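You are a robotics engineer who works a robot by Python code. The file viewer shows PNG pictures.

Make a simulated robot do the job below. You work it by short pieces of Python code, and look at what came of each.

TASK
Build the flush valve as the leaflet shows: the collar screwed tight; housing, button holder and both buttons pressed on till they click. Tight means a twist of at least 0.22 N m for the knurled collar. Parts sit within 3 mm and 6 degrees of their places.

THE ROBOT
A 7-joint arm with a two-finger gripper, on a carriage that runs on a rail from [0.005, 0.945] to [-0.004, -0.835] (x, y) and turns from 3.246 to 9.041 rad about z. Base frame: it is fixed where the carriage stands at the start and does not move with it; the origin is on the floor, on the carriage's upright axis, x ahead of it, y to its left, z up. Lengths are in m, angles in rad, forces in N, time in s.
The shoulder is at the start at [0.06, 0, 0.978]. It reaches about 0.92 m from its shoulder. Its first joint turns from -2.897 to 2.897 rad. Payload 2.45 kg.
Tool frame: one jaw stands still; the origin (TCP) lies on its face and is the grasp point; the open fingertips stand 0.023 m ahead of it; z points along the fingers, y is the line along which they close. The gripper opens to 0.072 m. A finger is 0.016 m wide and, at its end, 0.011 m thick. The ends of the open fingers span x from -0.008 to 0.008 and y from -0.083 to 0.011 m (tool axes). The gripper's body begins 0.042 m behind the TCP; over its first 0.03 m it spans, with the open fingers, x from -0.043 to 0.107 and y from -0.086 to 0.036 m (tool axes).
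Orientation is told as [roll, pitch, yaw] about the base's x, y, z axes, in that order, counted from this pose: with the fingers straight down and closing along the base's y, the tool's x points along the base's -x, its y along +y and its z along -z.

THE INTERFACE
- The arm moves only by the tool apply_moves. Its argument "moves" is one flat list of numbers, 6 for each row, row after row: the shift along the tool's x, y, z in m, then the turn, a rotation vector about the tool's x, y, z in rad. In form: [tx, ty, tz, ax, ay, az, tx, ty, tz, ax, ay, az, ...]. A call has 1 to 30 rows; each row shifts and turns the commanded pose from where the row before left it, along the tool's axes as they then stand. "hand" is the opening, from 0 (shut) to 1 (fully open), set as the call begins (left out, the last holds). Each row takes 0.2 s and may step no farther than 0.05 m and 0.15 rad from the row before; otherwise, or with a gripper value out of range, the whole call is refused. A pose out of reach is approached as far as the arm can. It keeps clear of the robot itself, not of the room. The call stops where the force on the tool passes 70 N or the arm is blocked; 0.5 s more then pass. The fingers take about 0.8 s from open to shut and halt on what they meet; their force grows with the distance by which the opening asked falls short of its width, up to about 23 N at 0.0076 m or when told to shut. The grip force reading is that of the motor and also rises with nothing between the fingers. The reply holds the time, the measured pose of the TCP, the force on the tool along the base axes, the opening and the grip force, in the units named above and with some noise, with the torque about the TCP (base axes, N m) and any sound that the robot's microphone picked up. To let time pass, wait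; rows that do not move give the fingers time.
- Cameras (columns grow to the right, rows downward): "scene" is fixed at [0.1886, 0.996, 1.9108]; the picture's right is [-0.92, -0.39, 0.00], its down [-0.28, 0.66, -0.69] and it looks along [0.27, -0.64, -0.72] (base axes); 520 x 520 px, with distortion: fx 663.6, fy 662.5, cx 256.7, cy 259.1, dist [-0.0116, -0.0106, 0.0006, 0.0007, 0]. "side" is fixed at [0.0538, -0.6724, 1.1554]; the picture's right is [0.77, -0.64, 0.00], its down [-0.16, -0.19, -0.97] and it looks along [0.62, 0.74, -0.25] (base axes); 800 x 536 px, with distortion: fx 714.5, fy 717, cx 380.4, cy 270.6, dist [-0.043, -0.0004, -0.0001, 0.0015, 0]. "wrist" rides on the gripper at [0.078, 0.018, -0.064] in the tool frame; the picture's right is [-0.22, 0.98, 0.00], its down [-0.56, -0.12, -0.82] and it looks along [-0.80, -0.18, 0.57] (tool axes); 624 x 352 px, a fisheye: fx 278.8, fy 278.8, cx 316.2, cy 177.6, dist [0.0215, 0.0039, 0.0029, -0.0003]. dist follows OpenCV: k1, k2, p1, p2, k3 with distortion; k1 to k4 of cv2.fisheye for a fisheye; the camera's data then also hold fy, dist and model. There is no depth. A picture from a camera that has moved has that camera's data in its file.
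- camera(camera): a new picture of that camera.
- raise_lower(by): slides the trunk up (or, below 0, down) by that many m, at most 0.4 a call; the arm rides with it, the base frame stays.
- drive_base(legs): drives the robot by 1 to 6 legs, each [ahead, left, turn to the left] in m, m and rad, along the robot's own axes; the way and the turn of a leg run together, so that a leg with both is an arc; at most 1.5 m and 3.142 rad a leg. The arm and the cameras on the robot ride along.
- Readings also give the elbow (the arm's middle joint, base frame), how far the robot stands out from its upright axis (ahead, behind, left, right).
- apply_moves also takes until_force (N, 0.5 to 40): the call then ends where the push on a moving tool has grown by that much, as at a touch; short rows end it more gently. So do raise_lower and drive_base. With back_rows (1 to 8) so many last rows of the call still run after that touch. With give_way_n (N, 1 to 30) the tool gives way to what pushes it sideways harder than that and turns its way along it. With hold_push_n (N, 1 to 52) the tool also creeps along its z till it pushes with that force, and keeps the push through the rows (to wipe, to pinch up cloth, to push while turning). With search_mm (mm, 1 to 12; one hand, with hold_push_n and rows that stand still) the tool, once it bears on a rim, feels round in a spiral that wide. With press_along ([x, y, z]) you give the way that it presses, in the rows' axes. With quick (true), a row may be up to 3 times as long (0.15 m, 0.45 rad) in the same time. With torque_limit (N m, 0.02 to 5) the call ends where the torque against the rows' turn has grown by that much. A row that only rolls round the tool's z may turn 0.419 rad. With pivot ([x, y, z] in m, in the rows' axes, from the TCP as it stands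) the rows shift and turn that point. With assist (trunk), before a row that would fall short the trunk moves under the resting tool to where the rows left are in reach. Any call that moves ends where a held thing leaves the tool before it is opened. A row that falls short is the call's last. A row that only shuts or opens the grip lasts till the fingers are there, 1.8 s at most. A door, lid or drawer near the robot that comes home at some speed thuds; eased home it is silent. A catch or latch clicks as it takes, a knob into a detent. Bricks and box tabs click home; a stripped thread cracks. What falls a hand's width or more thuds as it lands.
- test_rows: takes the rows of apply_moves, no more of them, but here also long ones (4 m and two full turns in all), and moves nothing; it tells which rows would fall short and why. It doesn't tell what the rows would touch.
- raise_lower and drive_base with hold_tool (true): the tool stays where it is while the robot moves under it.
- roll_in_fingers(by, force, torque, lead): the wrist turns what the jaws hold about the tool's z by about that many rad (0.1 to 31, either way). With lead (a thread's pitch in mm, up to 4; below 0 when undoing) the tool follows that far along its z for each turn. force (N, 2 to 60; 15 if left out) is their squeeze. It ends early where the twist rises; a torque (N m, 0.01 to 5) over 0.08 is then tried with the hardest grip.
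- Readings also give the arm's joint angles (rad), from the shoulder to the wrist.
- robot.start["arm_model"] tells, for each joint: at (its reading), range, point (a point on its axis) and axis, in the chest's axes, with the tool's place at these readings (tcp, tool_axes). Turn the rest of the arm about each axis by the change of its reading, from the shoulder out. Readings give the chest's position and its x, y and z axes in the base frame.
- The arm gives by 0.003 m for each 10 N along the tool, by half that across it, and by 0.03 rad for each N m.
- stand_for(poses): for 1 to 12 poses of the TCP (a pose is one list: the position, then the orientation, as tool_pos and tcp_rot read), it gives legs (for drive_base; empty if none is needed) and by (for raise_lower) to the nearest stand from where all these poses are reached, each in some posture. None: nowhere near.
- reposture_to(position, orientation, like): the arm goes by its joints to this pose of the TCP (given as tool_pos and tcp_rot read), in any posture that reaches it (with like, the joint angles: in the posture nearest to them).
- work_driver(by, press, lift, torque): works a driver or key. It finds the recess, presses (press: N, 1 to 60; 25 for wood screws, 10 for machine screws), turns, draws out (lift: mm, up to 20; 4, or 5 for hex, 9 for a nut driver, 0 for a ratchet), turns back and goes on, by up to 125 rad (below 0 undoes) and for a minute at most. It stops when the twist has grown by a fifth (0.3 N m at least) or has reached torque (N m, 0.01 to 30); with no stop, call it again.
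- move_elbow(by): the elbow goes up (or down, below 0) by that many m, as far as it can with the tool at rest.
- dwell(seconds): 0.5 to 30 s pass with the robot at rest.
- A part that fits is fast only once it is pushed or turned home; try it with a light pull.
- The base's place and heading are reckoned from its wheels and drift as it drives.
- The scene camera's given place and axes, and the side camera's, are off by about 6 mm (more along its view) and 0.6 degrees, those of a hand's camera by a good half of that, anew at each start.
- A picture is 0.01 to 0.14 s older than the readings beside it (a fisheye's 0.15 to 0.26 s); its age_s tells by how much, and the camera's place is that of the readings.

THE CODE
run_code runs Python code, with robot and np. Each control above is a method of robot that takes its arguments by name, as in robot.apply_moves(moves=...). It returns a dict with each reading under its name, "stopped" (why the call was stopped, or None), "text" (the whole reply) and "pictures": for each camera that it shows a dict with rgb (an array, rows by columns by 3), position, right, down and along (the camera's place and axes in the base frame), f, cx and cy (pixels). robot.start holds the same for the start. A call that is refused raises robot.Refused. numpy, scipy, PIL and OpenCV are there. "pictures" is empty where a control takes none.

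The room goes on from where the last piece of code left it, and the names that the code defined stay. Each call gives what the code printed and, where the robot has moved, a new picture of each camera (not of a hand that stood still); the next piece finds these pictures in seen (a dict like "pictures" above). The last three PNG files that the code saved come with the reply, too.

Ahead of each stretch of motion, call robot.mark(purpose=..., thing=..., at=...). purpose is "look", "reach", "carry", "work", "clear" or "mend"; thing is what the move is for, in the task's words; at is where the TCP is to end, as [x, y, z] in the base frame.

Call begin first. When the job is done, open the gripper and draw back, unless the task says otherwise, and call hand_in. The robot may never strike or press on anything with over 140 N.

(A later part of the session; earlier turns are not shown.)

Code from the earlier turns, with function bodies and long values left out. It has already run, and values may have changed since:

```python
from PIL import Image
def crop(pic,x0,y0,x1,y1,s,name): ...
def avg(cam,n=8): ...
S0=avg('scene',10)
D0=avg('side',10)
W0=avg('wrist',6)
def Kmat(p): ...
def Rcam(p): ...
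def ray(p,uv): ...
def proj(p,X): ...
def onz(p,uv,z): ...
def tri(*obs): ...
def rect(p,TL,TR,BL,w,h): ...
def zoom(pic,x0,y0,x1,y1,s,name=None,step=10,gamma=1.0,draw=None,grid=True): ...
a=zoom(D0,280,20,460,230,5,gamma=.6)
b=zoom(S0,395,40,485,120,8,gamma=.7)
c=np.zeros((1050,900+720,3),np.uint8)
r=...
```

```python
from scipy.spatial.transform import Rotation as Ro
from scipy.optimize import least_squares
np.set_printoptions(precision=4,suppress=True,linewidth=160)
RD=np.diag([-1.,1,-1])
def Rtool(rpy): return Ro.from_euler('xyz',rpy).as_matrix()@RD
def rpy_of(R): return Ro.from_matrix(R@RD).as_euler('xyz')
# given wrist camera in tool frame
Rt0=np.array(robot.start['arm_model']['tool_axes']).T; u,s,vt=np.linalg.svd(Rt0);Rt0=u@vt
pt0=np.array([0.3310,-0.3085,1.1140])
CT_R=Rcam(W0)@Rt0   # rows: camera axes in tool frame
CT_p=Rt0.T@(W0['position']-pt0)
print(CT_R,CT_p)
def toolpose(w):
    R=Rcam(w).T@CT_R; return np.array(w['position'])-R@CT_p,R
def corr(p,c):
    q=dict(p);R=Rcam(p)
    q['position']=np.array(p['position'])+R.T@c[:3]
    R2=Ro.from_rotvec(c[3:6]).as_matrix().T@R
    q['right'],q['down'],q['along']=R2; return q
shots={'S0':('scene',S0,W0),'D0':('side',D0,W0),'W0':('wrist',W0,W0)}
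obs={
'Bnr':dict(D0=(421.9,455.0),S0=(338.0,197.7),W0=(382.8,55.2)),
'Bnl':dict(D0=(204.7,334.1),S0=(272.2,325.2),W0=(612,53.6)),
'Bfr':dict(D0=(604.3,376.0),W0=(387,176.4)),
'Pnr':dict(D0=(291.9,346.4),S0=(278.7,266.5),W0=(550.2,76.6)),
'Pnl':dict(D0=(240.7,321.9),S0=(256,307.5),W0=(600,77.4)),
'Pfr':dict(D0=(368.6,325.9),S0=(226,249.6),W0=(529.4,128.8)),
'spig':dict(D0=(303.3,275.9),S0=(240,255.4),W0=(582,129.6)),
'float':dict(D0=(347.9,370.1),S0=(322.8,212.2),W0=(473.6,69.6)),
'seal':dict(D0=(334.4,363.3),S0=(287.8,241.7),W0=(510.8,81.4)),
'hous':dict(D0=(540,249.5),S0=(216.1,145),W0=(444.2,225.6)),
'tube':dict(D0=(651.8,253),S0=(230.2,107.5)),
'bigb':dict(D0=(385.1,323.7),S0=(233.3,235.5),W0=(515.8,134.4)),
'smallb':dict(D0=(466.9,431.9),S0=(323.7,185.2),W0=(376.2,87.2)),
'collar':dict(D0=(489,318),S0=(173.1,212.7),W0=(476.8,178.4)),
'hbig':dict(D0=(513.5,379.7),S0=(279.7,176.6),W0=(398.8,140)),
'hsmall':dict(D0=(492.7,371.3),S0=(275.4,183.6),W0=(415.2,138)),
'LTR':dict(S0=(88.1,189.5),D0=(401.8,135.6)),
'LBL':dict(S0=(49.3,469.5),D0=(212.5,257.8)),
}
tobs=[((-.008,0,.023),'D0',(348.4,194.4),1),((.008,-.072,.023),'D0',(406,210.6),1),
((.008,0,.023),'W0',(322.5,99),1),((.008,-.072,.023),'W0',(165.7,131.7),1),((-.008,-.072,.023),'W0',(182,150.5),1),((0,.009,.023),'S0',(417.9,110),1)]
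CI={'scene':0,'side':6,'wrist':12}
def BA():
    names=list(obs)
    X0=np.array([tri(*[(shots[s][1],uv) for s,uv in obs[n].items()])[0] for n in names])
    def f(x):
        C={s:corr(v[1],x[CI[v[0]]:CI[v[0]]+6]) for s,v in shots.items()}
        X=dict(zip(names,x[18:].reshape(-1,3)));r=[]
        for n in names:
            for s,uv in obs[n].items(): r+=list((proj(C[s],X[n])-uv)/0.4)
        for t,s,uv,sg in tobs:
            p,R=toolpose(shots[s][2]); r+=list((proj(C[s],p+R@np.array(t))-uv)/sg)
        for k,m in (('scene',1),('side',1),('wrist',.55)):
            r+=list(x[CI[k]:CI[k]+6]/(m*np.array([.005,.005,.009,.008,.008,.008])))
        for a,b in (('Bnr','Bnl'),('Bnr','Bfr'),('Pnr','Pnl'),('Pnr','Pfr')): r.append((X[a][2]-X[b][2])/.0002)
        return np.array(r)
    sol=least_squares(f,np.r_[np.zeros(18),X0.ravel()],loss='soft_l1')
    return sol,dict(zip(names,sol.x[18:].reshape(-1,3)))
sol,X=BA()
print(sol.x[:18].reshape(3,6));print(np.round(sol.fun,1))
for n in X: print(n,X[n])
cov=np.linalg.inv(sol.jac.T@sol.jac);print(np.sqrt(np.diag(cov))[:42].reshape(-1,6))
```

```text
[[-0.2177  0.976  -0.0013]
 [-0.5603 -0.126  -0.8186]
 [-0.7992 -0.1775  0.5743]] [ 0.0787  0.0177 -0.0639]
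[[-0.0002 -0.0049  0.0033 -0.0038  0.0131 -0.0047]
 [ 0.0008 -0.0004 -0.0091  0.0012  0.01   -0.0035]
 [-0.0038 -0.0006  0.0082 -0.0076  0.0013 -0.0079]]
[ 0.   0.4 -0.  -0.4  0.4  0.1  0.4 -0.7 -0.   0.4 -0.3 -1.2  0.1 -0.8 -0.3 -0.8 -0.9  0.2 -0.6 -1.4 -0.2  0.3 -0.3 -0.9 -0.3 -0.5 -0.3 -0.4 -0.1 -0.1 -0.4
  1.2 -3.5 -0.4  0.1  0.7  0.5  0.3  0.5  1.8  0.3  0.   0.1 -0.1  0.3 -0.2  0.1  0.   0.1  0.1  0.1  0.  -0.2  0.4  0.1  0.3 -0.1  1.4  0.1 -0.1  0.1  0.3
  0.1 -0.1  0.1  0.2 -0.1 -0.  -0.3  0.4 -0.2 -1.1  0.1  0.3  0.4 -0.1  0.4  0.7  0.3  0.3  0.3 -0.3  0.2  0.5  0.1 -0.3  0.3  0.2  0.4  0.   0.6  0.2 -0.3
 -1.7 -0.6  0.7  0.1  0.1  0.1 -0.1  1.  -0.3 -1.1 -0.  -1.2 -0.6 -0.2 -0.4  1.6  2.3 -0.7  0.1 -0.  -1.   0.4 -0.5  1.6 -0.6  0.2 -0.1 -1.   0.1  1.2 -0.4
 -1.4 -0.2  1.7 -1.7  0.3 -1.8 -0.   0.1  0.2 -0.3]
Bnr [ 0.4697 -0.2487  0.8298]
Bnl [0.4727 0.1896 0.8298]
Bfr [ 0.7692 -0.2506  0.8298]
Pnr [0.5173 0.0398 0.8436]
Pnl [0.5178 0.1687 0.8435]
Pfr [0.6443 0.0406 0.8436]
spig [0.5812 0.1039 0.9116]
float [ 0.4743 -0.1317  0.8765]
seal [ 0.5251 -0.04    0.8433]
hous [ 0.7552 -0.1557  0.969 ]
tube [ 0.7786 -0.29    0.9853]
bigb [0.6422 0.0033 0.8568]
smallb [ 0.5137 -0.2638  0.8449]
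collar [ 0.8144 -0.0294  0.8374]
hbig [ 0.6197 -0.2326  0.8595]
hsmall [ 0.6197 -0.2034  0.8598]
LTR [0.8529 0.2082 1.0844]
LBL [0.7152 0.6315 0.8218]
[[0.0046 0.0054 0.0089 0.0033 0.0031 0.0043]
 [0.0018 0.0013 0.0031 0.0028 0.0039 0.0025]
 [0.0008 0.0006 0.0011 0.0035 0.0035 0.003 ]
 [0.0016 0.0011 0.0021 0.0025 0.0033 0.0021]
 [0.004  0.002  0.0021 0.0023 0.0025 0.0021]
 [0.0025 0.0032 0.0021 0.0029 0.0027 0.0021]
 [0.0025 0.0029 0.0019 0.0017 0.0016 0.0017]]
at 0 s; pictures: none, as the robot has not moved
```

```python
lib=r'''
from scipy.ndimage import map_coordinates
class Rec(dict):
    def __init__(s,d): dict.__init__(s,d); s.used=set()
    def __getitem__(s,k): s.used.add(k); return dict.__getitem__(s,k)
# primitives: ('c',cx,cy,z,r) circle ; ('s',cx,cy,z0,z1,r) silhouette ; ('l',p,q)
# solids: ('cyl',cx,cy,z0,z1,ro,ri) ; ('box',lo,hi)
def boxedges(lo,hi,which='tbv'):
    x0,y0,z0=lo;x1,y1,z1=hi;c=[(x0,y0),(x1,y0),(x1,y1),(x0,y1)];E=[]
    for i in range(4):
        a,b=c[i],c[(i+1)%4]
        if 't' in which:E.append(('l',(*a,z1),(*b,z1)))
        if 'b' in which:E.append(('l',(*a,z0),(*b,z0)))
        if 'v' in which:E.append(('l',(*a,z0),(*a,z1)))
    return E
def m_board(P):
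    lo=(-P['board.w']/2,-P['board.l']/2,-P['board.h']);hi=(P['board.w']/2,P['board.l']/2,0)
    return boxedges(lo,hi,'tb'),[('box',lo,hi)]
def m_base(P):
    w=P['base.w']/2;lo=(-w,-w,0);hi=(w,w,P['base.hp']);ro,ri,hr,hf,hb,rs,hs=[P['base.'+k] for k in('ro','ri','hr','hf','hb','rs','hs')]
    E=boxedges(lo,hi,'tb')+[('c',0,0,hr,ro),('c',0,0,hr,ri),('c',0,0,hb,ro),('c',0,0,hf,ri),('s',0,0,hb,hr,ro),('s',0,0,hf+.002,hs-.005,rs),('c',0,0,hf,rs)]
    return E,[('box',lo,hi),('cyl',0,0,hb,hf,ro,0),('cyl',0,0,hb,hr,ro,ri),('cyl',0,0,hb,hs,rs,0),('cyl',0,0,0,hf,.029,0),('cyl',0,0,0,P['base.hp']+.011,.038,0)]
def m_ring(n):
    def f(P):
        ro,ri,h,c=P[n+'.ro'],P[n+'.ri'],P[n+'.h'],CH.get(n,0)
        E=[('c',0,0,h-c,ro),('c',0,0,c if n=='float' else 0,ro)]
        if ri>0:E+=[('c',0,0,h,ri),('c',0,0,0,ri)]
        if h>.008:E.append(('s',0,0,.002,h-.002-c,ro))
        return E,[('cyl',0,0,c if n=='float' else 0,h-c,ro,ri),('cyl',0,0,0,h,ro-c,ri)]
    return f
CH={'float':.002,'bigb':.001,'smallb':.001}
def m_tube(P):
    ro,ri,h,rf,hf=[P['tube.'+k] for k in('ro','ri','h','rf','hf')]
    return [('c',0,0,h,ri),('c',0,0,hf,rf),('c',0,0,0,rf),('s',0,0,hf+.003,h-.005,ro)],[('cyl',0,0,0,h,ro,ri),('cyl',0,0,0,hf,rf,ri)]
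def m_hous(P):
    ro,rn,ri,h,hl,hs=[P['hous.'+k] for k in('ro','rn','ri','h','hl','hs')]
    return [('c',0,0,h,ri),('s',0,0,hl+.002,h-.003,rn),('s',0,0,.003,hs-.002,ro),('c',0,0,hs,ro),('c',0,0,0,ro)],[('cyl',0,0,0,hs,ro,ri),('cyl',0,0,0,hs+.005,ro-.005,ri),('cyl',0,0,0,hl,.026,ri),('cyl',0,0,0,h,rn,ri)]
def m_oring(P):
    R,r=P['oring.R'],P['oring.r']
    return [('t',R,r,1),('t',R,r,-1)],[('cyl',0,0,.5*r,1.5*r,R+.5*r,R-.5*r)]
def m_slider(P):
    w,d,h=P['sl.w']/2,P['sl.d']/2,P['sl.h']   # slot opens to +x
    lo=(-d,-w,0);hi=(d,w,h);E=[e for e in boxedges(lo,hi) if not(e[1][0]>0 and e[2][0]>0 and e[1][1]!=e[2][1])]
    return E,[('box',lo,hi)]
def m_holder(P):
    g=lambda k:P['holder.'+k]   # small socket at +x
    h,hp=g('h'),g('hp')
    E=[('c',g('xs'),0,h,g('rs')),('c',g('xb'),0,h,g('rb')),('c',g('xs'),0,h,g('rs')+g('t')),('c',g('xb'),0,h,g('rb')+g('t')),('c',0,0,0,g('ro')),('s',0,0,.001,hp-.004,g('ro')),('s',g('xs'),0,hp+.002,h-.001,g('rs')+g('t')),('s',g('xb'),0,hp+.002,h-.001,g('rb')+g('t'))]
    return E,[('cyl',0,0,0,hp,g('ro'),0),('box',(-.029,-.019,hp-.003),(.029,.019,hp)),('cyl',g('xs'),0,hp-.002,h,g('rs')+g('t'),g('rs')),('cyl',g('xb'),0,hp-.002,h,g('rb')+g('t'),g('rb'))]
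MOD=dict(board=m_board,base=m_base,tube=m_tube,hous=m_hous,oring=m_oring,green=m_slider,orange=m_slider,holder=m_holder,**{n:m_ring(n) for n in('seal','ring','float','collar','bigb','smallb')})
def gsolids(gap):
    return [('box',(-.0095,-.001,-.045),(.0095,.018,.0245)),('box',(-.0095,-gap-.018,-.06),(.0095,-gap+.001,.0245)),('box',(-.022,-.08,-.082),(.022,.037,-.041)),('cyl',0,0,-.25,-.08,.04,0),('box',(.08,0,-.095),(.108,.036,-.066))]
def setpose(k,p,R=None,yaw=None):
    if R is None: R=Ro.from_euler('z',yaw or 0).as_matrix()
    R0[k]=R
    for a,v in zip(('x','y','z','a','b','c'),list(p)+[0,0,0]): PAR[k+':'+a]=float(v)
def getpose(k,P=None):
    P=PAR if P is None else P
    p=np.array([P[k+':x'],P[k+':y'],P[k+':z']])
    if k in ON:
        p[2]+=P['board0:z']
        if ON[k]=='table': p[2]-=P['board.h']
    if k in COAX: p+=np.array([P['base0:x'],P['base0:y'],P['board0:z']])
    return p,R0[k]@Ro.from_rotvec([P[k+':a'],P[k+':b'],P[k+':c']]).as_matrix()
def shottool(sh,P=None):
    P=PAR if P is None else P
    p,R=sh['tool'];k=sh['tk']
    d=np.array([P[k+'/%d'%i] for i in range(6)])
    return p+d[:3],Ro.from_rotvec(d[3:]).as_matrix()@R
def shotcam(sh,P=None):
    P=PAR if P is None else P
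    if isinstance(sh,str): sh=SH[sh]
    pic=sh['pic']
    if sh['cam']=='wrist':
        p,R=shottool(sh,P);pic=dict(pic);pic['position']=p+R@CT_p;pic['right'],pic['down'],pic['along']=CT_R@R.T
    q=corr(pic,np.array([P[sh['cam']+'.%d'%i] for i in range(6)]))
    s=1+P[sh['cam']+'.f'];q['f']=q['f']*s;q['fy']=q['fy']*s
    return q
def objpose(sh,n,P=None):
    k=sh['objs'][n];p,R=getpose(k,P)
    if k in HELD:
        tp,tR=shottool(sh,P);return tp+tR@p,tR@R
    return p,R
def primpts(e,t,o):
    if e[0]=='c': return np.c_[e[1]+e[4]*np.cos(t*2*np.pi),e[2]+e[4]*np.sin(t*2*np.pi),np.full(len(t),e[3])]
    if e[0]=='l': return np.array(e[1])+(0.06+.88*t)[:,None]*(np.array(e[2])-np.array(e[1]))
    if e[0]=='s':
        dx,dy=o[0]-e[1],o[1]-e[2];a=np.arctan2(dy,dx)+np.where(t<.5,1,-1)*np.arccos(min(1,e[5]/np.hypot(dx,dy)))
        return np.c_[e[1]+e[5]*np.cos(a),e[2]+e[5]*np.sin(a),e[3]+(e[4]-e[3])*((2*t)%1)]
    if e[0]=='t':
        a=t*2*np.pi;c=np.c_[e[1]*np.cos(a),e[1]*np.sin(a),np.full(len(t),e[2])];T=np.c_[-np.sin(a),np.cos(a),0*a]
        n=np.cross(T,o-c);n/=np.linalg.norm(n,axis=1,keepdims=True);return c+e[3]*e[2]*n
def inside(S,Q,m):
    r=np.zeros(Q.shape[:-1],bool)
    for s in S:
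        if s[0]=='box': r|=((Q>np.array(s[1])+m)&(Q<np.array(s[2])-m)).all(-1)
        else:
            d=np.hypot(Q[...,0]-s[1],Q[...,1]-s[2]);r|=(Q[...,2]>s[3]+m)&(Q[...,2]<s[4]-m)&(d<s[5]-m)&((d>s[6]+m)|(s[6]==0))
    return r
STEP=np.r_[np.arange(.0005,.02,.0007),np.arange(.02,.45,.003)]
def visible(sh,cam,Xw):
    d=cam['position']-Xw;L=np.linalg.norm(d,axis=1);d/=L[:,None]
    Q=Xw[:,None]+d[:,None]*np.minimum(STEP[None],L[:,None]-.012)[...,None];occ=np.zeros(len(Xw),bool)
    for n in sh['objs']:
        p,R=objpose(sh,n)
        if n not in('board','base'):
            if np.linalg.norm(np.cross(p-Xw,d),axis=1).min()>(.2 if n in('tube','hous') else .07): continue
        occ|=inside(MOD[n](PAR)[1],(Q-p)@R,.00015).any(1)
    p,R=shottool(sh);G=gsolids(sh['gap'])
    occ|=inside(G[:4] if sh['cam']=='wrist' else G,(Q-p)@R,0).any(1)
    return ~occ
def samples(sh,n,dens=2.5):
    cam=shotcam(sh);p,R=objpose(sh,n);o=R.T@(cam['position']-p);out=[];H,W=sh['pic']['rgb'].shape[:2]
    for i,e in enumerate(MOD[n](PAR)[0]):
        t=(np.arange(20)+.5)/20;uv=proj(cam,p+primpts(e,t,o)@R.T);dl=np.linalg.norm(np.diff(uv,axis=0),axis=1)
        N=int(np.clip(np.median(dl)*20/dens,4,90))//2*2;t=(np.arange(N)+.5)/N
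        Xw=p+primpts(e,t,o)@R.T;uv=proj(cam,Xw);T=proj(cam,p+primpts(e,t+1e-4,o)@R.T)-uv
        T/=np.linalg.norm(T,axis=1,keepdims=True)+1e-15;nn=np.c_[T[:,1],-T[:,0]]
        ok=(uv[:,0]>5)&(uv[:,0]<W-6)&(uv[:,1]>5)&(uv[:,1]<H-6)&((Xw-cam['position'])@cam['along']>0)
        if sh['cam']=='wrist': ok&=np.hypot(uv[:,0]-312,uv[:,1]-176)<305
        if ok.any(): ok[ok]=visible(sh,cam,Xw[ok])
        if ok.any(): out.append((i,t[ok],uv[ok],nn[ok]))
    return out
def measure(sn,n,rng=2.5,thr=5,sep=2.5):
    sh=SH[sn];im=sh['pic'].get('f32');im=sh['pic']['rgb'].astype(np.float32) if im is None else im
    if 'spl' not in sh:
        from scipy.ndimage import spline_filter
        sh['spl']=[spline_filter(im[...,c],3,output=np.float32) for c in range(3)]
    S=samples(sh,n);G=[]
    s=np.arange(-rng-1,rng+1.01,.25)
    for j,(i,t,uv,nn) in enumerate(S):
        ok=np.ones(len(t),bool)
        for j2,(i2,t2,uv2,nn2) in enumerate(S):
            if j2!=j:
                D=uv2[None]-uv[:,None];dn=abs((D*nn[:,None]).sum(-1));dt=abs(D[...,0]*nn[:,None,1]-D[...,1]*nn[:,None,0])
                sp=np.median(np.linalg.norm(np.diff(uv2,axis=0),axis=1)) if len(uv2)>1 else 2
                ok&=~((dn<sep)&(dt<max(1.5,.6*min(sp,8)))).any(1)
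        Q=uv[:,None]+nn[:,None]*s[None,:,None]
        V=np.stack([map_coordinates(c,[Q[...,1],Q[...,0]],order=3,prefilter=False,mode='nearest') for c in sh['spl']],-1)
        g=np.linalg.norm(V[:,4:]-V[:,:-4],axis=-1);sg=s[2:-2]
        pk=np.zeros_like(g,bool);pk[:,1:-1]=(g[:,1:-1]>=g[:,:-2])&(g[:,1:-1]>g[:,2:])
        sc=g*pk*np.exp(-.5*(sg/rng)**2);k=np.clip(sc.argmax(1),1,len(sg)-2);a=np.arange(len(t))
        g0,g1,g2=g[a,k-1],g[a,k],g[a,k+1];off=sg[k]+.25*.5*(g0-g2)/np.minimum(g0-2*g1+g2,-1e-6)
        ok&=(g1>thr)&(abs(off)<=rng)&pk[a,k]
        if ok.any():G.append((i,t[ok],(uv+nn*off[:,None])[ok],nn[ok],np.clip(g1[ok]/35,.2,1)))
    if G: MEAS[(sn,n)]=G
    else: MEAS.pop((sn,n),None)
def resid(key,P):
    sn,n=key;sh=SH[sn];cam=shotcam(sh,P)
    if n=='@':
        p,R=shottool(sh,P)
        return np.concatenate([(proj(cam,p+R@np.array(t(P) if callable(t) else t))-uv)/sg for t,uv,sg in MEAS[key]])
    p,R=objpose(sh,n,P);o=R.T@(cam['position']-p);E=MOD[n](P)[0];G=MEAS[key]
    uv=proj(cam,p+np.concatenate([primpts(E[g[0]],g[1],o) for g in G])@R.T)
    return ((uv-np.concatenate([g[2] for g in G]))*np.concatenate([g[3] for g in G])).sum(1)
def solve(free,keys=None,it=3,c=.5):
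    keys=list(MEAS) if keys is None else [k for k in keys if k in MEAS];free=list(dict.fromkeys(free));ix={k:i for i,k in enumerate(free)}
    for _ in range(it):
        A=np.zeros((len(free),)*2);b=np.zeros(len(free))
        for key in keys:
            P=Rec(PAR);r=resid(key,P);dep=[k for k in P.used if k in ix]
            if not dep: continue
            J=np.zeros((len(r),len(dep)));Q=dict(PAR)
            for j,k in enumerate(dep):
                Q[k]+=1e-6;J[:,j]=(resid(key,Q)-r)/1e-6;Q[k]=PAR[k]
            if key[1]=='@': w=1/(1+(r/2)**2)
            else: w=np.concatenate([g[4]*min(1,8/len(g[4])) for g in MEAS[key]])/(1+(r/c)**2)/.4**2
            I=[ix[k] for k in dep];A[np.ix_(I,I)]+=J.T@(J*w[:,None]);b[I]-=J.T@(w*r)
        for k,i in ix.items():
            if k in PRI: m,s=PRI[k];A[i,i]+=1/s**2;b[i]+=(m-PAR[k])/s**2
            else: A[i,i]+=1/(.2 if k[-2:] in(':a',':b',':c') else .01)**2
        dx=np.linalg.solve(A,b)
        for k,i in ix.items():PAR[k]+=dx[i]
    return dict(zip(free,np.sqrt(np.diag(np.linalg.inv(A)))))
def addshot(name,cam,pic,w,gap,tk):
    SH[name]=dict(cam=cam,pic=pic,tool=toolpose(w),gap=gap,objs=dict(STATE),tk=tk)
    for i in range(6):
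        if tk+'/%d'%i not in PAR: PAR[tk+'/%d'%i]=0.;PRI[tk+'/%d'%i]=(0,.0002 if i<3 else .0007)
def overlay(sn,box,s,name=None,objs=None,gamma=.8,meas=False,step=10):
    sh=SH[sn];D=[]
    for n in objs if objs is not None else sh['objs']:
        for i,t,uv,nn in samples(sh,n,1.5): D.append((uv,(255,0,255)))
        if meas:
            for g in MEAS.get((sn,n),[]): D.append((g[2],(0,255,0)))
    return zoom(sh['pic'],*box,s,name,gamma=gamma,draw=D,step=step)
def pk(k,a='xy'): return [k+':'+c for c in a]
def dims(n): return [k for k in PAR if k.startswith(n+'.') and PAR[k]!=0]
'''
open('lib.py','w').write(lib);exec(lib)
PAR={};PRI={};R0={};SH={};MEAS={};HELD=set();ON={};COAX=set()
for k,m in (('scene',1),('side',1),('wrist',.55)):
    for i in range(6): PAR[k+'.%d'%i]=sol.x[CI[k]+i];PRI[k+'.%d'%i]=(0,m*[.005,.005,.009,.008,.008,.008][i])
    PAR[k+'.f']=0.;PRI[k+'.f']=(0,.003)
def sd(n,**kw):
    for k,v in kw.items(): PAR[n+'.'+k]=v
sd('board',w=.299,l=.439,h=.009);sd('base',w=.128,hp=.012,ro=.0403,ri=.0335,hr=.057,hf=.049,hb=.040,rs=.012,hs=.0815)
sd('seal',ro=.027,ri=.0127,h=.004);sd('ring',ro=.022,ri=.016,h=.013);sd('float',ro=.027,ri=.016,h=.046);sd('collar',ro=.026,ri=.0205,h=.017)
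sd('bigb',ro=.012,ri=0,h=.025);sd('smallb',ro=.0088,ri=0,h=.025);sd('tube',ro=.0155,ri=.0125,h=.164,rf=.026,hf=.004)
sd('hous',ro=.033,rn=.021,ri=.016,h=.139,hl=.111,hs=.098);sd('oring',R=.023,r=.0022);sd('sl',w=.022,d=.014,h=.025)
sd('holder',h=.03,hp=.018,xs=.016,xb=-.013,rs=.0093,rb=.0125,t=.003,ro=.019)
setpose('board0',(.621,-.0305,.8305),yaw=-.006)
Sc=corr(S0,sol.x[0:6]);Dc=corr(D0,sol.x[6:12]);Wc=corr(W0,sol.x[12:18])
g=tri((Sc,(262,170.2)),(Dc,(549,372)),(Wc,(393.5,155.5)));o=tri((Sc,(187.7,246.5)),(Dc,(393,300)),(Wc,(531,156)))
orr=tri((Sc,(178.6,269)),(Dc,(366.5,302.3)),(Wc,(549,146.7)));rg=tri((Sc,(164.7,237)),(Dc,(438,306)))
print(g,o,orr,rg)
for n,p,on,yaw in (('base',X['spig'],'board',0),('float',X['float'],'board',0),('hous',X['hous'],'board',np.radians(45)),('tube',X['tube'],'table',0),('bigb',X['bigb'],'board',0),('smallb',X['smallb'],'table',0),('collar',X['collar'],'table',0),('holder',(.6197,-.2195),'board',np.pi/2),('green',g[0],'board',np.radians(150)),('orange',o[0],'board',np.radians(108))):
    setpose(n+'0',(p[0],p[1],0),yaw=yaw);ON[n+'0']=on
setpose('seal0',X['seal']-[0,0,.004]);setpose('oring0',orr[0]-[0,0,.0022])
Rr=Ro.from_euler('y',.25).as_matrix();setpose('ring0',rg[0]-Rr[:,2]*.013,Rr)
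STATE={n:n+'0' for n in MOD}
for nm,c,p in(('S0','scene',S0),('D0','side',D0),('W0','wrist',W0)): addshot(nm,c,p,W0,.072,'t0')
overlay('D0',(195,265,465,475),6,'a.png');overlay('D0',(450,235,680,470),6,'b.png');overlay('S0',(145,95,365,335),6,'c.png')
```

```text
(array([ 0.67  , -0.2411,  0.8563]), array([0.0019, 0.0013, 0.0031])) (array([0.7212, 0.0761, 0.8571]), array([0.0005, 0.001 , 0.0011])) (array([0.7162, 0.1332, 0.8416]), array([0.0003, 0.0006, 0.0009])) (array([0.7928, 0.0543, 0.84  ]), array([0.0001, 0.0001]))
at 0 s; pictures: a.png, b.png, c.png
```

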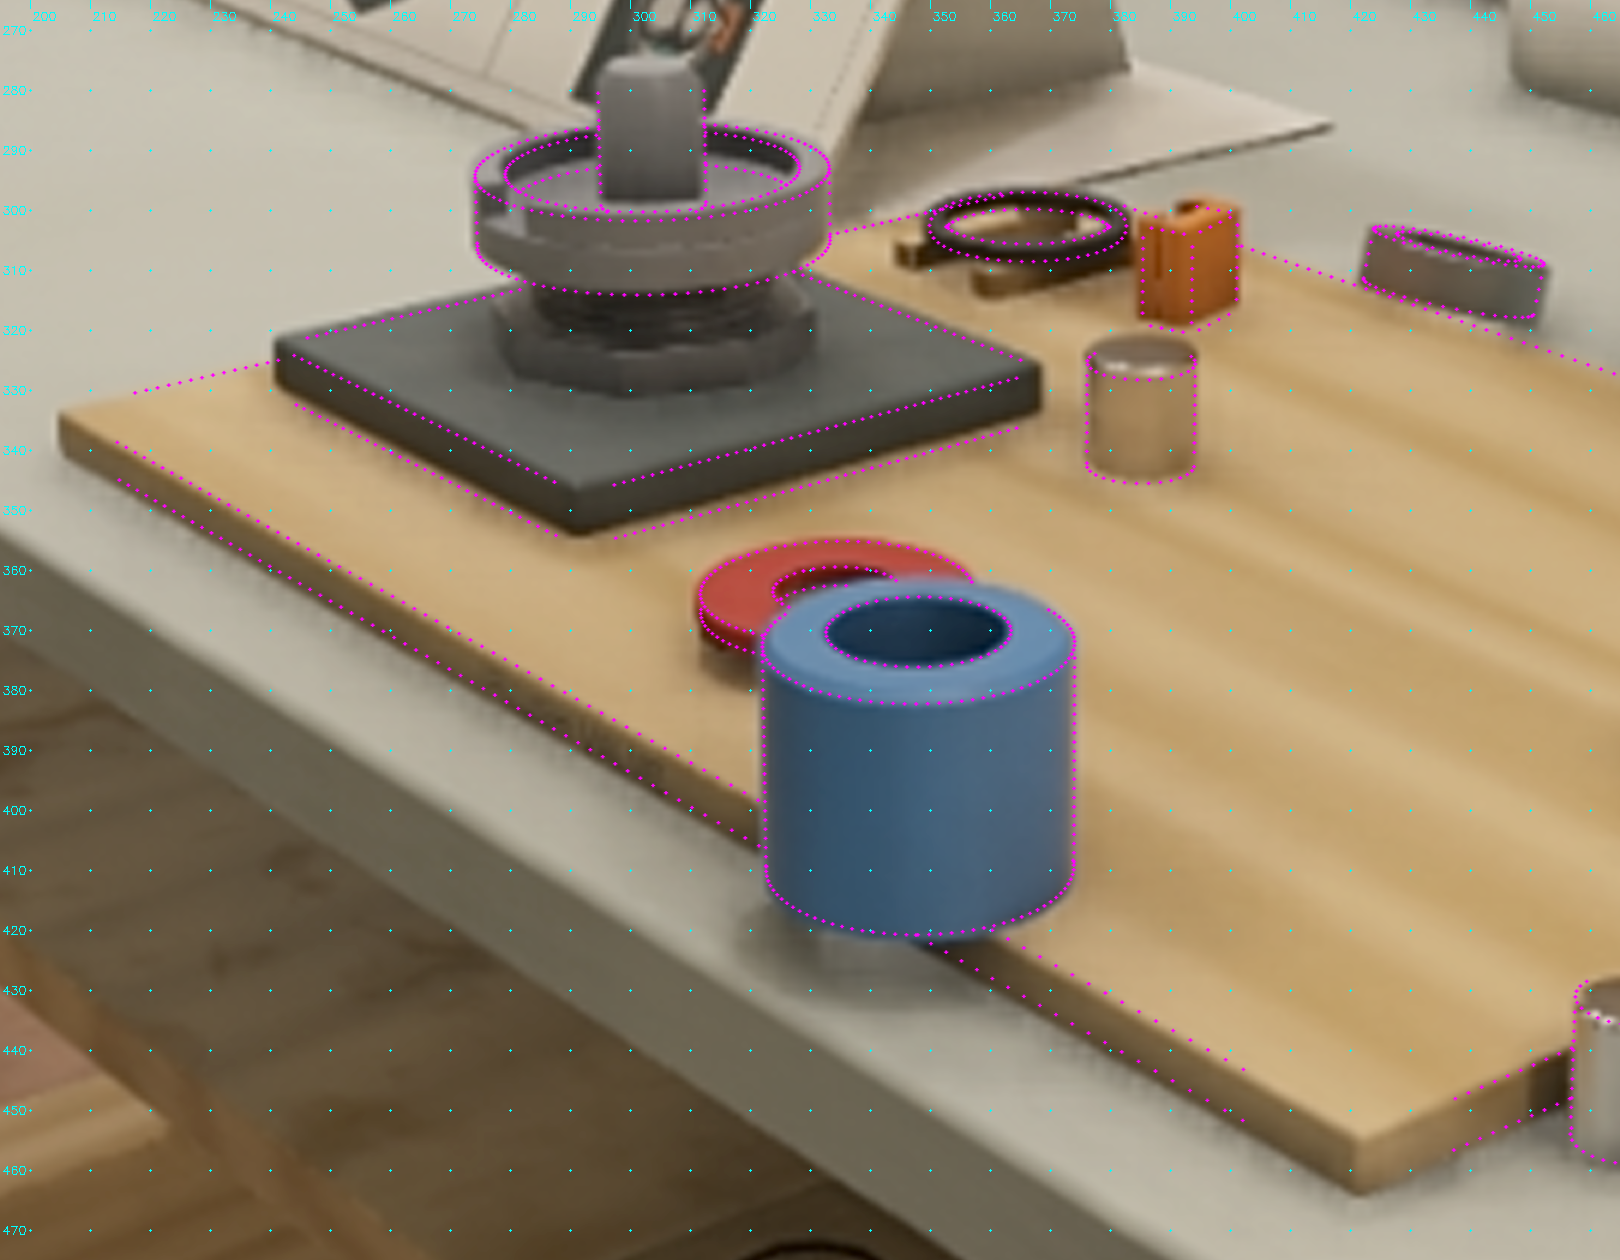

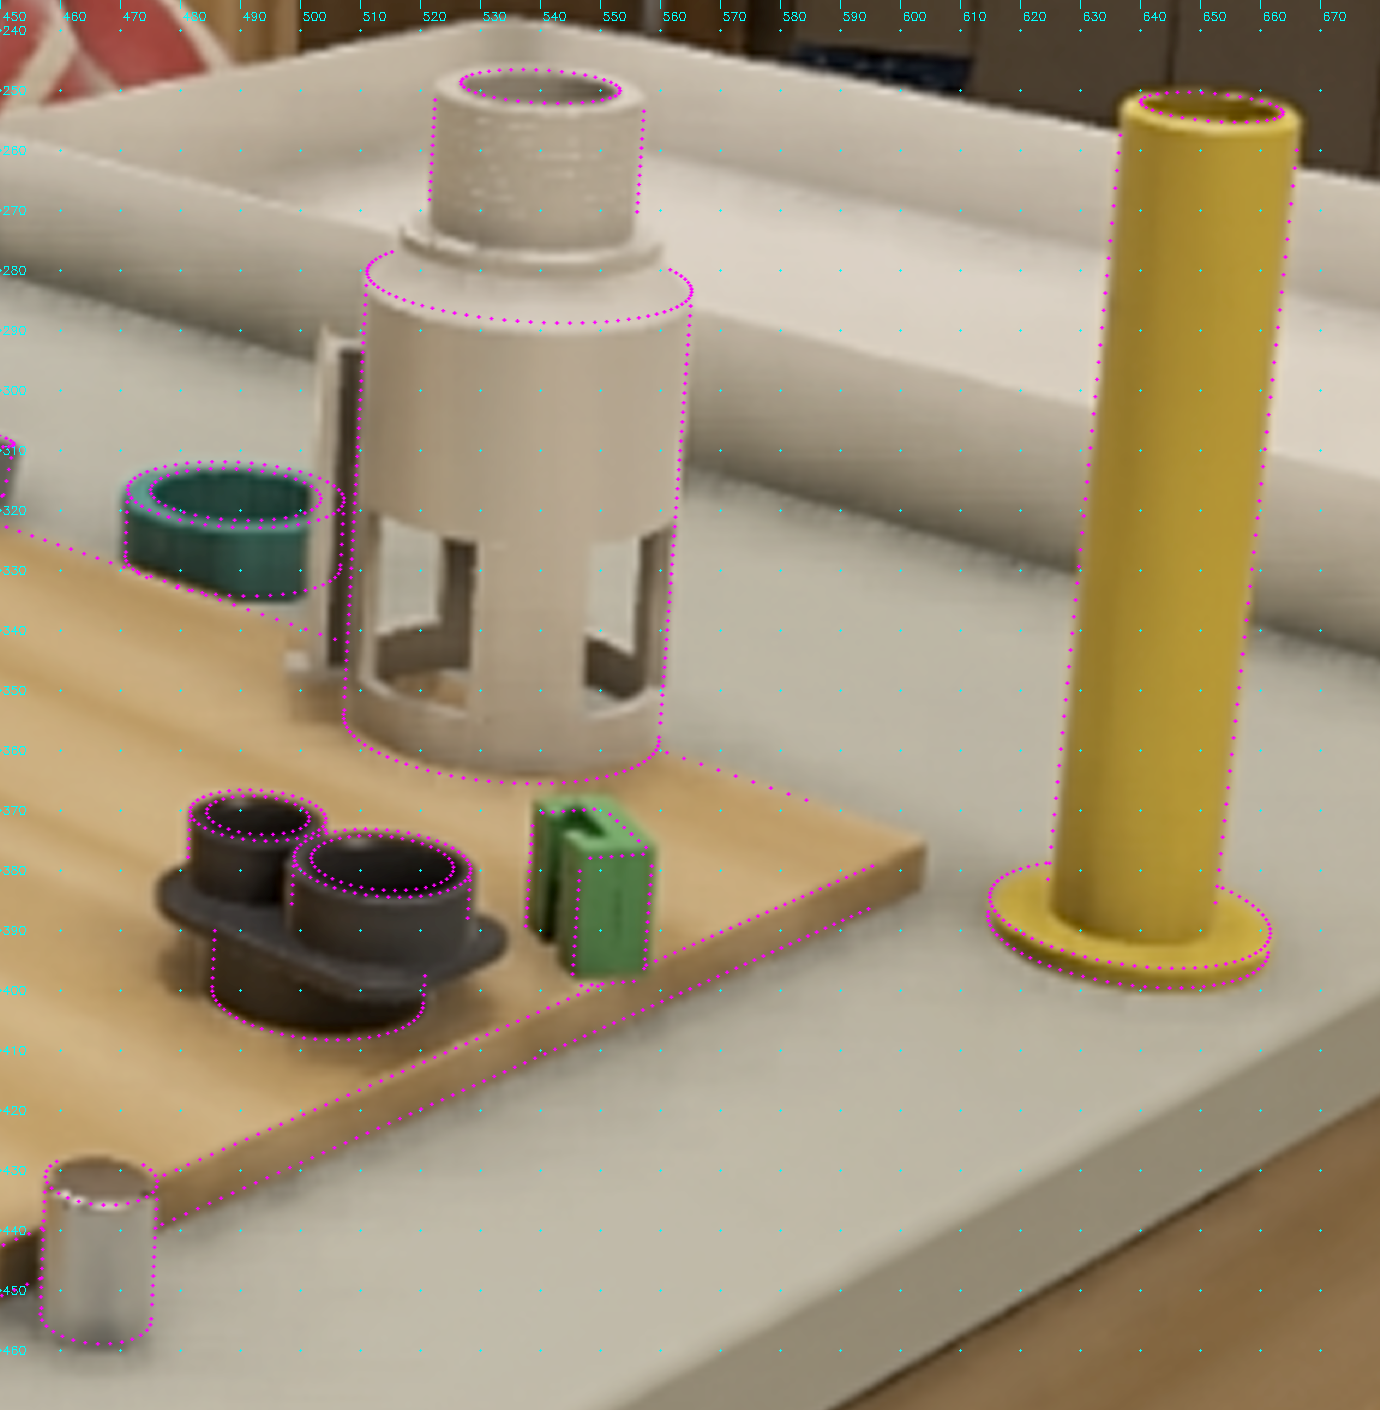

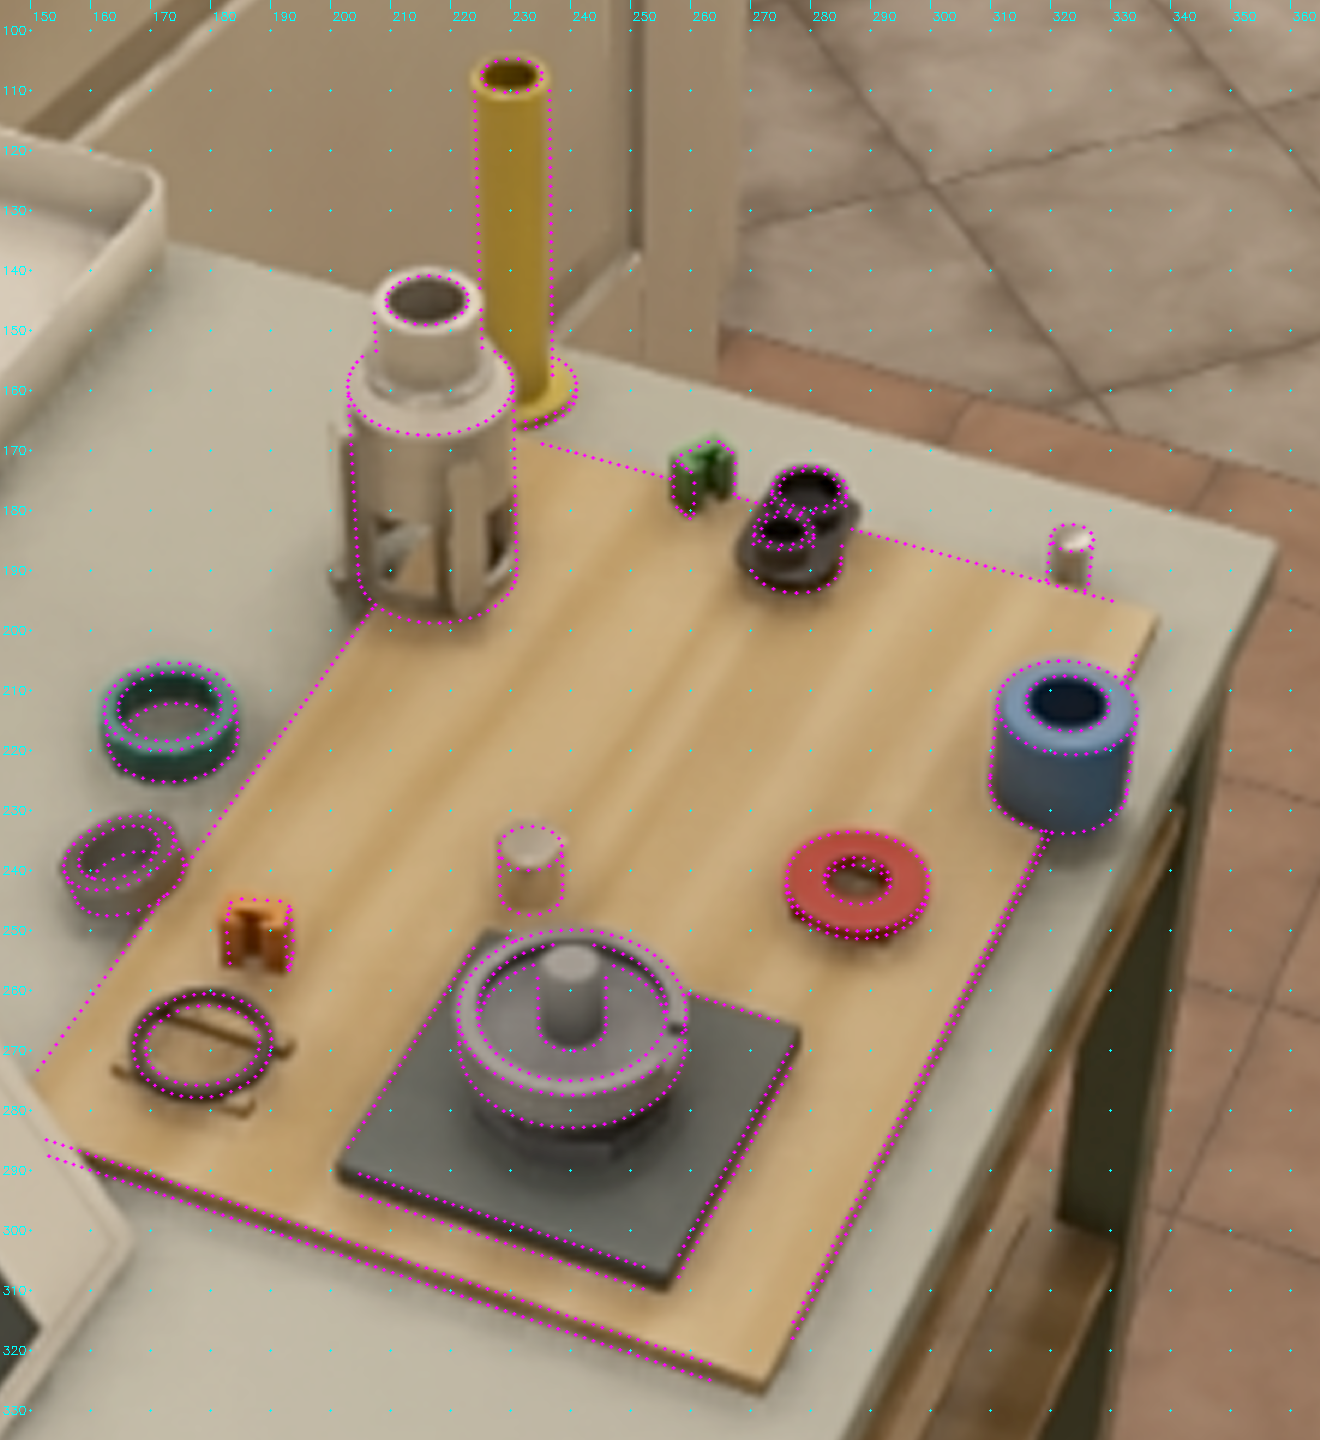

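```python
import time
PAR['base0:z']=.0018;sd('base',hp=.010,hr=.056,hf=.0485,hb=.039,hs=.080)
PAR['fin.w']=.008;PRI['fin.w']=(.008,.0004);PAR['fin.z']=.023;PRI['fin.z']=(.023,.0005);PAR['fin.y']=0.;PRI['fin.y']=(0,.0003)
def ft(sx,gap=None):
    return (lambda P:(sx*P['fin.w'],P['fin.y'],P['fin.z'])) if gap is None else (lambda P:(sx*P['fin.w'],-gap-P['fin.y'],P['fin.z']))
MEAS[('D0','@')]=[(ft(-1),np.array((348.4,194.4)),.6),(ft(1,.072),np.array((406,210.6)),.6)]
MEAS[('W0','@')]=[(ft(1),np.array((322.5,99)),.7),(ft(1,.072),np.array((165.7,131.7)),.7),(ft(-1,.072),np.array((182,150.5)),.7)]
MEAS[('S0','@')]=[((0,.009,.023),np.array((417.9,110)),.8)]
PAR['green0:c']=-.1
CAMP=[k+'.'+i for k in CI for i in '012345f']+['fin.w','fin.z','fin.y']
def allfree():
    F=CAMP+pk('board0','xyzc')+pk('base0','xyzc')
    for n in('float','hous','tube','bigb','smallb','collar'):F+=pk(n+'0')
    for n in('holder','green','orange'):F+=pk(n+'0','xyc')
    F+=pk('seal0','xyz')+pk('oring0','xyz')+pk('ring0','xyzab')
    for n in('board','base','seal','ring','float','collar','bigb','smallb','tube','hous','oring','sl','holder'):F+=dims(n)
    F=[k for k in F if k not in('base.hs','hous.hl','holder.hp')]
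    return F+[k for k in PAR if '/' in k]+EXTRA
EXTRA=[]
t=time.time()
for it,rng in enumerate((2.5,1.5,1.5)):
    for sn in SH:
        for n in MOD: measure(sn,n,rng)
    sg=solve(allfree())
print(time.time()-t)
def report(sg,pref=None):
    last=None
    for k in sg:
        h=k.replace(':','.').replace('/','.').split('.')
        if pref and not any(k.startswith(p) for p in pref): continue
        if h[0]!=last: print('\n'+h[0],end=': ');last=h[0]
        print('%s=%.4f(%.1f)'%(h[1],PAR[k],sg[k]*1000),end=' ')
    print()
report(sg)
overlay('D0',(195,235,680,475),3.3,'a.png',step=20);overlay('W0',(350,20,624,250),5,'b.png');overlay('S0',(145,95,365,335),6,'c.png')
```

```text
4.072079658508301

scene: 0=-0.0032(3.4) 1=-0.0036(2.8) 2=0.0052(6.1) 3=-0.0040(1.6) 4=0.0161(2.0) 5=-0.0081(1.8) f=0.0002(2.7) 
side: 0=0.0024(1.1) 1=-0.0014(0.7) 2=-0.0064(2.6) 3=-0.0004(0.7) 4=0.0062(2.2) 5=-0.0016(0.8) f=-0.0001(2.4) 
wrist: 0=-0.0035(0.4) 1=0.0004(0.5) 2=0.0072(0.8) 3=-0.0023(1.3) 4=0.0031(2.3) 5=-0.0103(1.5) f=0.0013(2.1) 
fin: w=0.0074(0.2) z=0.0230(0.5) y=0.0004(0.2) 
board0: x=0.6184(1.3) y=-0.0297(1.4) z=0.8307(1.2) c=0.0015(2.4) 
base0: x=0.5794(1.4) y=0.1055(1.7) z=0.0015(0.2) c=-0.0043(3.8) 
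float0: x=0.4728(0.8) y=-0.1309(0.9) 
hous0: x=0.7539(1.7) y=-0.1537(1.2) 
tube0: x=0.7769(1.8) y=-0.2882(1.1) 
bigb0: x=0.6412(1.4) y=0.0047(1.5) 
smallb0: x=0.5125(0.9) y=-0.2625(0.7) 
collar0: x=0.8129(2.0) y=-0.0279(1.7) 
holder0: x=0.6189(1.2) y=-0.2169(0.9) c=-0.2143(48.0) 
green0: x=0.6692(1.4) y=-0.2393(1.0) c=-0.1235(13.9) 
orange0: x=0.7204(1.7) y=0.0799(1.8) c=-0.0121(34.7) 
seal0: x=0.5232(1.1) y=-0.0391(1.3) z=0.8390(1.2) 
oring0: x=0.7139(1.8) y=0.1347(2.0) z=0.8383(1.2) 
ring0: x=0.7863(2.0) y=0.0552(1.9) z=0.8247(1.3) a=-0.0226(17.8) b=0.0787(18.8) 
board: w=0.2979(1.2) l=0.4389(1.6) h=0.0106(0.2) 
base: w=0.1279(0.5) hp=0.0118(0.2) ro=0.0406(0.2) ri=0.0339(0.2) hr=0.0567(0.3) hf=0.0492(0.3) hb=0.0391(0.3) rs=0.0117(0.2) 
seal: ro=0.0277(0.2) ri=0.0121(0.3) h=0.0049(0.3) 
ring: ro=0.0234(0.2) ri=0.0202(2.5) h=0.0152(0.5) 
float: ro=0.0272(0.1) ri=0.0157(0.2) h=0.0462(0.3) 
collar: ro=0.0277(0.2) ri=0.0215(0.4) h=0.0163(0.4) 
bigb: ro=0.0120(0.1) h=0.0271(0.3) 
smallb: ro=0.0085(0.1) h=0.0258(0.3) 
tube: ro=0.0151(0.2) ri=0.0120(0.3) h=0.1642(0.7) rf=0.0260(0.3) hf=0.0040(0.3) 
hous: ro=0.0331(0.2) rn=0.0206(0.2) ri=0.0153(0.3) h=0.1371(0.5) hs=0.0948(0.4) 
oring: R=0.0243(0.2) r=0.0029(0.1) 
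sl: w=0.0219(0.4) d=0.0167(0.2) h=0.0251(0.2) 
holder: h=0.0273(0.4) xs=0.0192(1.3) xb=-0.0168(1.0) rs=0.0120(1.6) rb=0.0162(1.6) t=0.0003(1.6) ro=0.0199(0.2) 
t0: 0=-0.0000(0.2) 1=0.0000(0.2) 2=-0.0000(0.2) 3=-0.0002(0.7) 4=0.0000(0.7) 5=0.0002(0.7)
at 0 s; pictures: a.png, b.png, c.png
```

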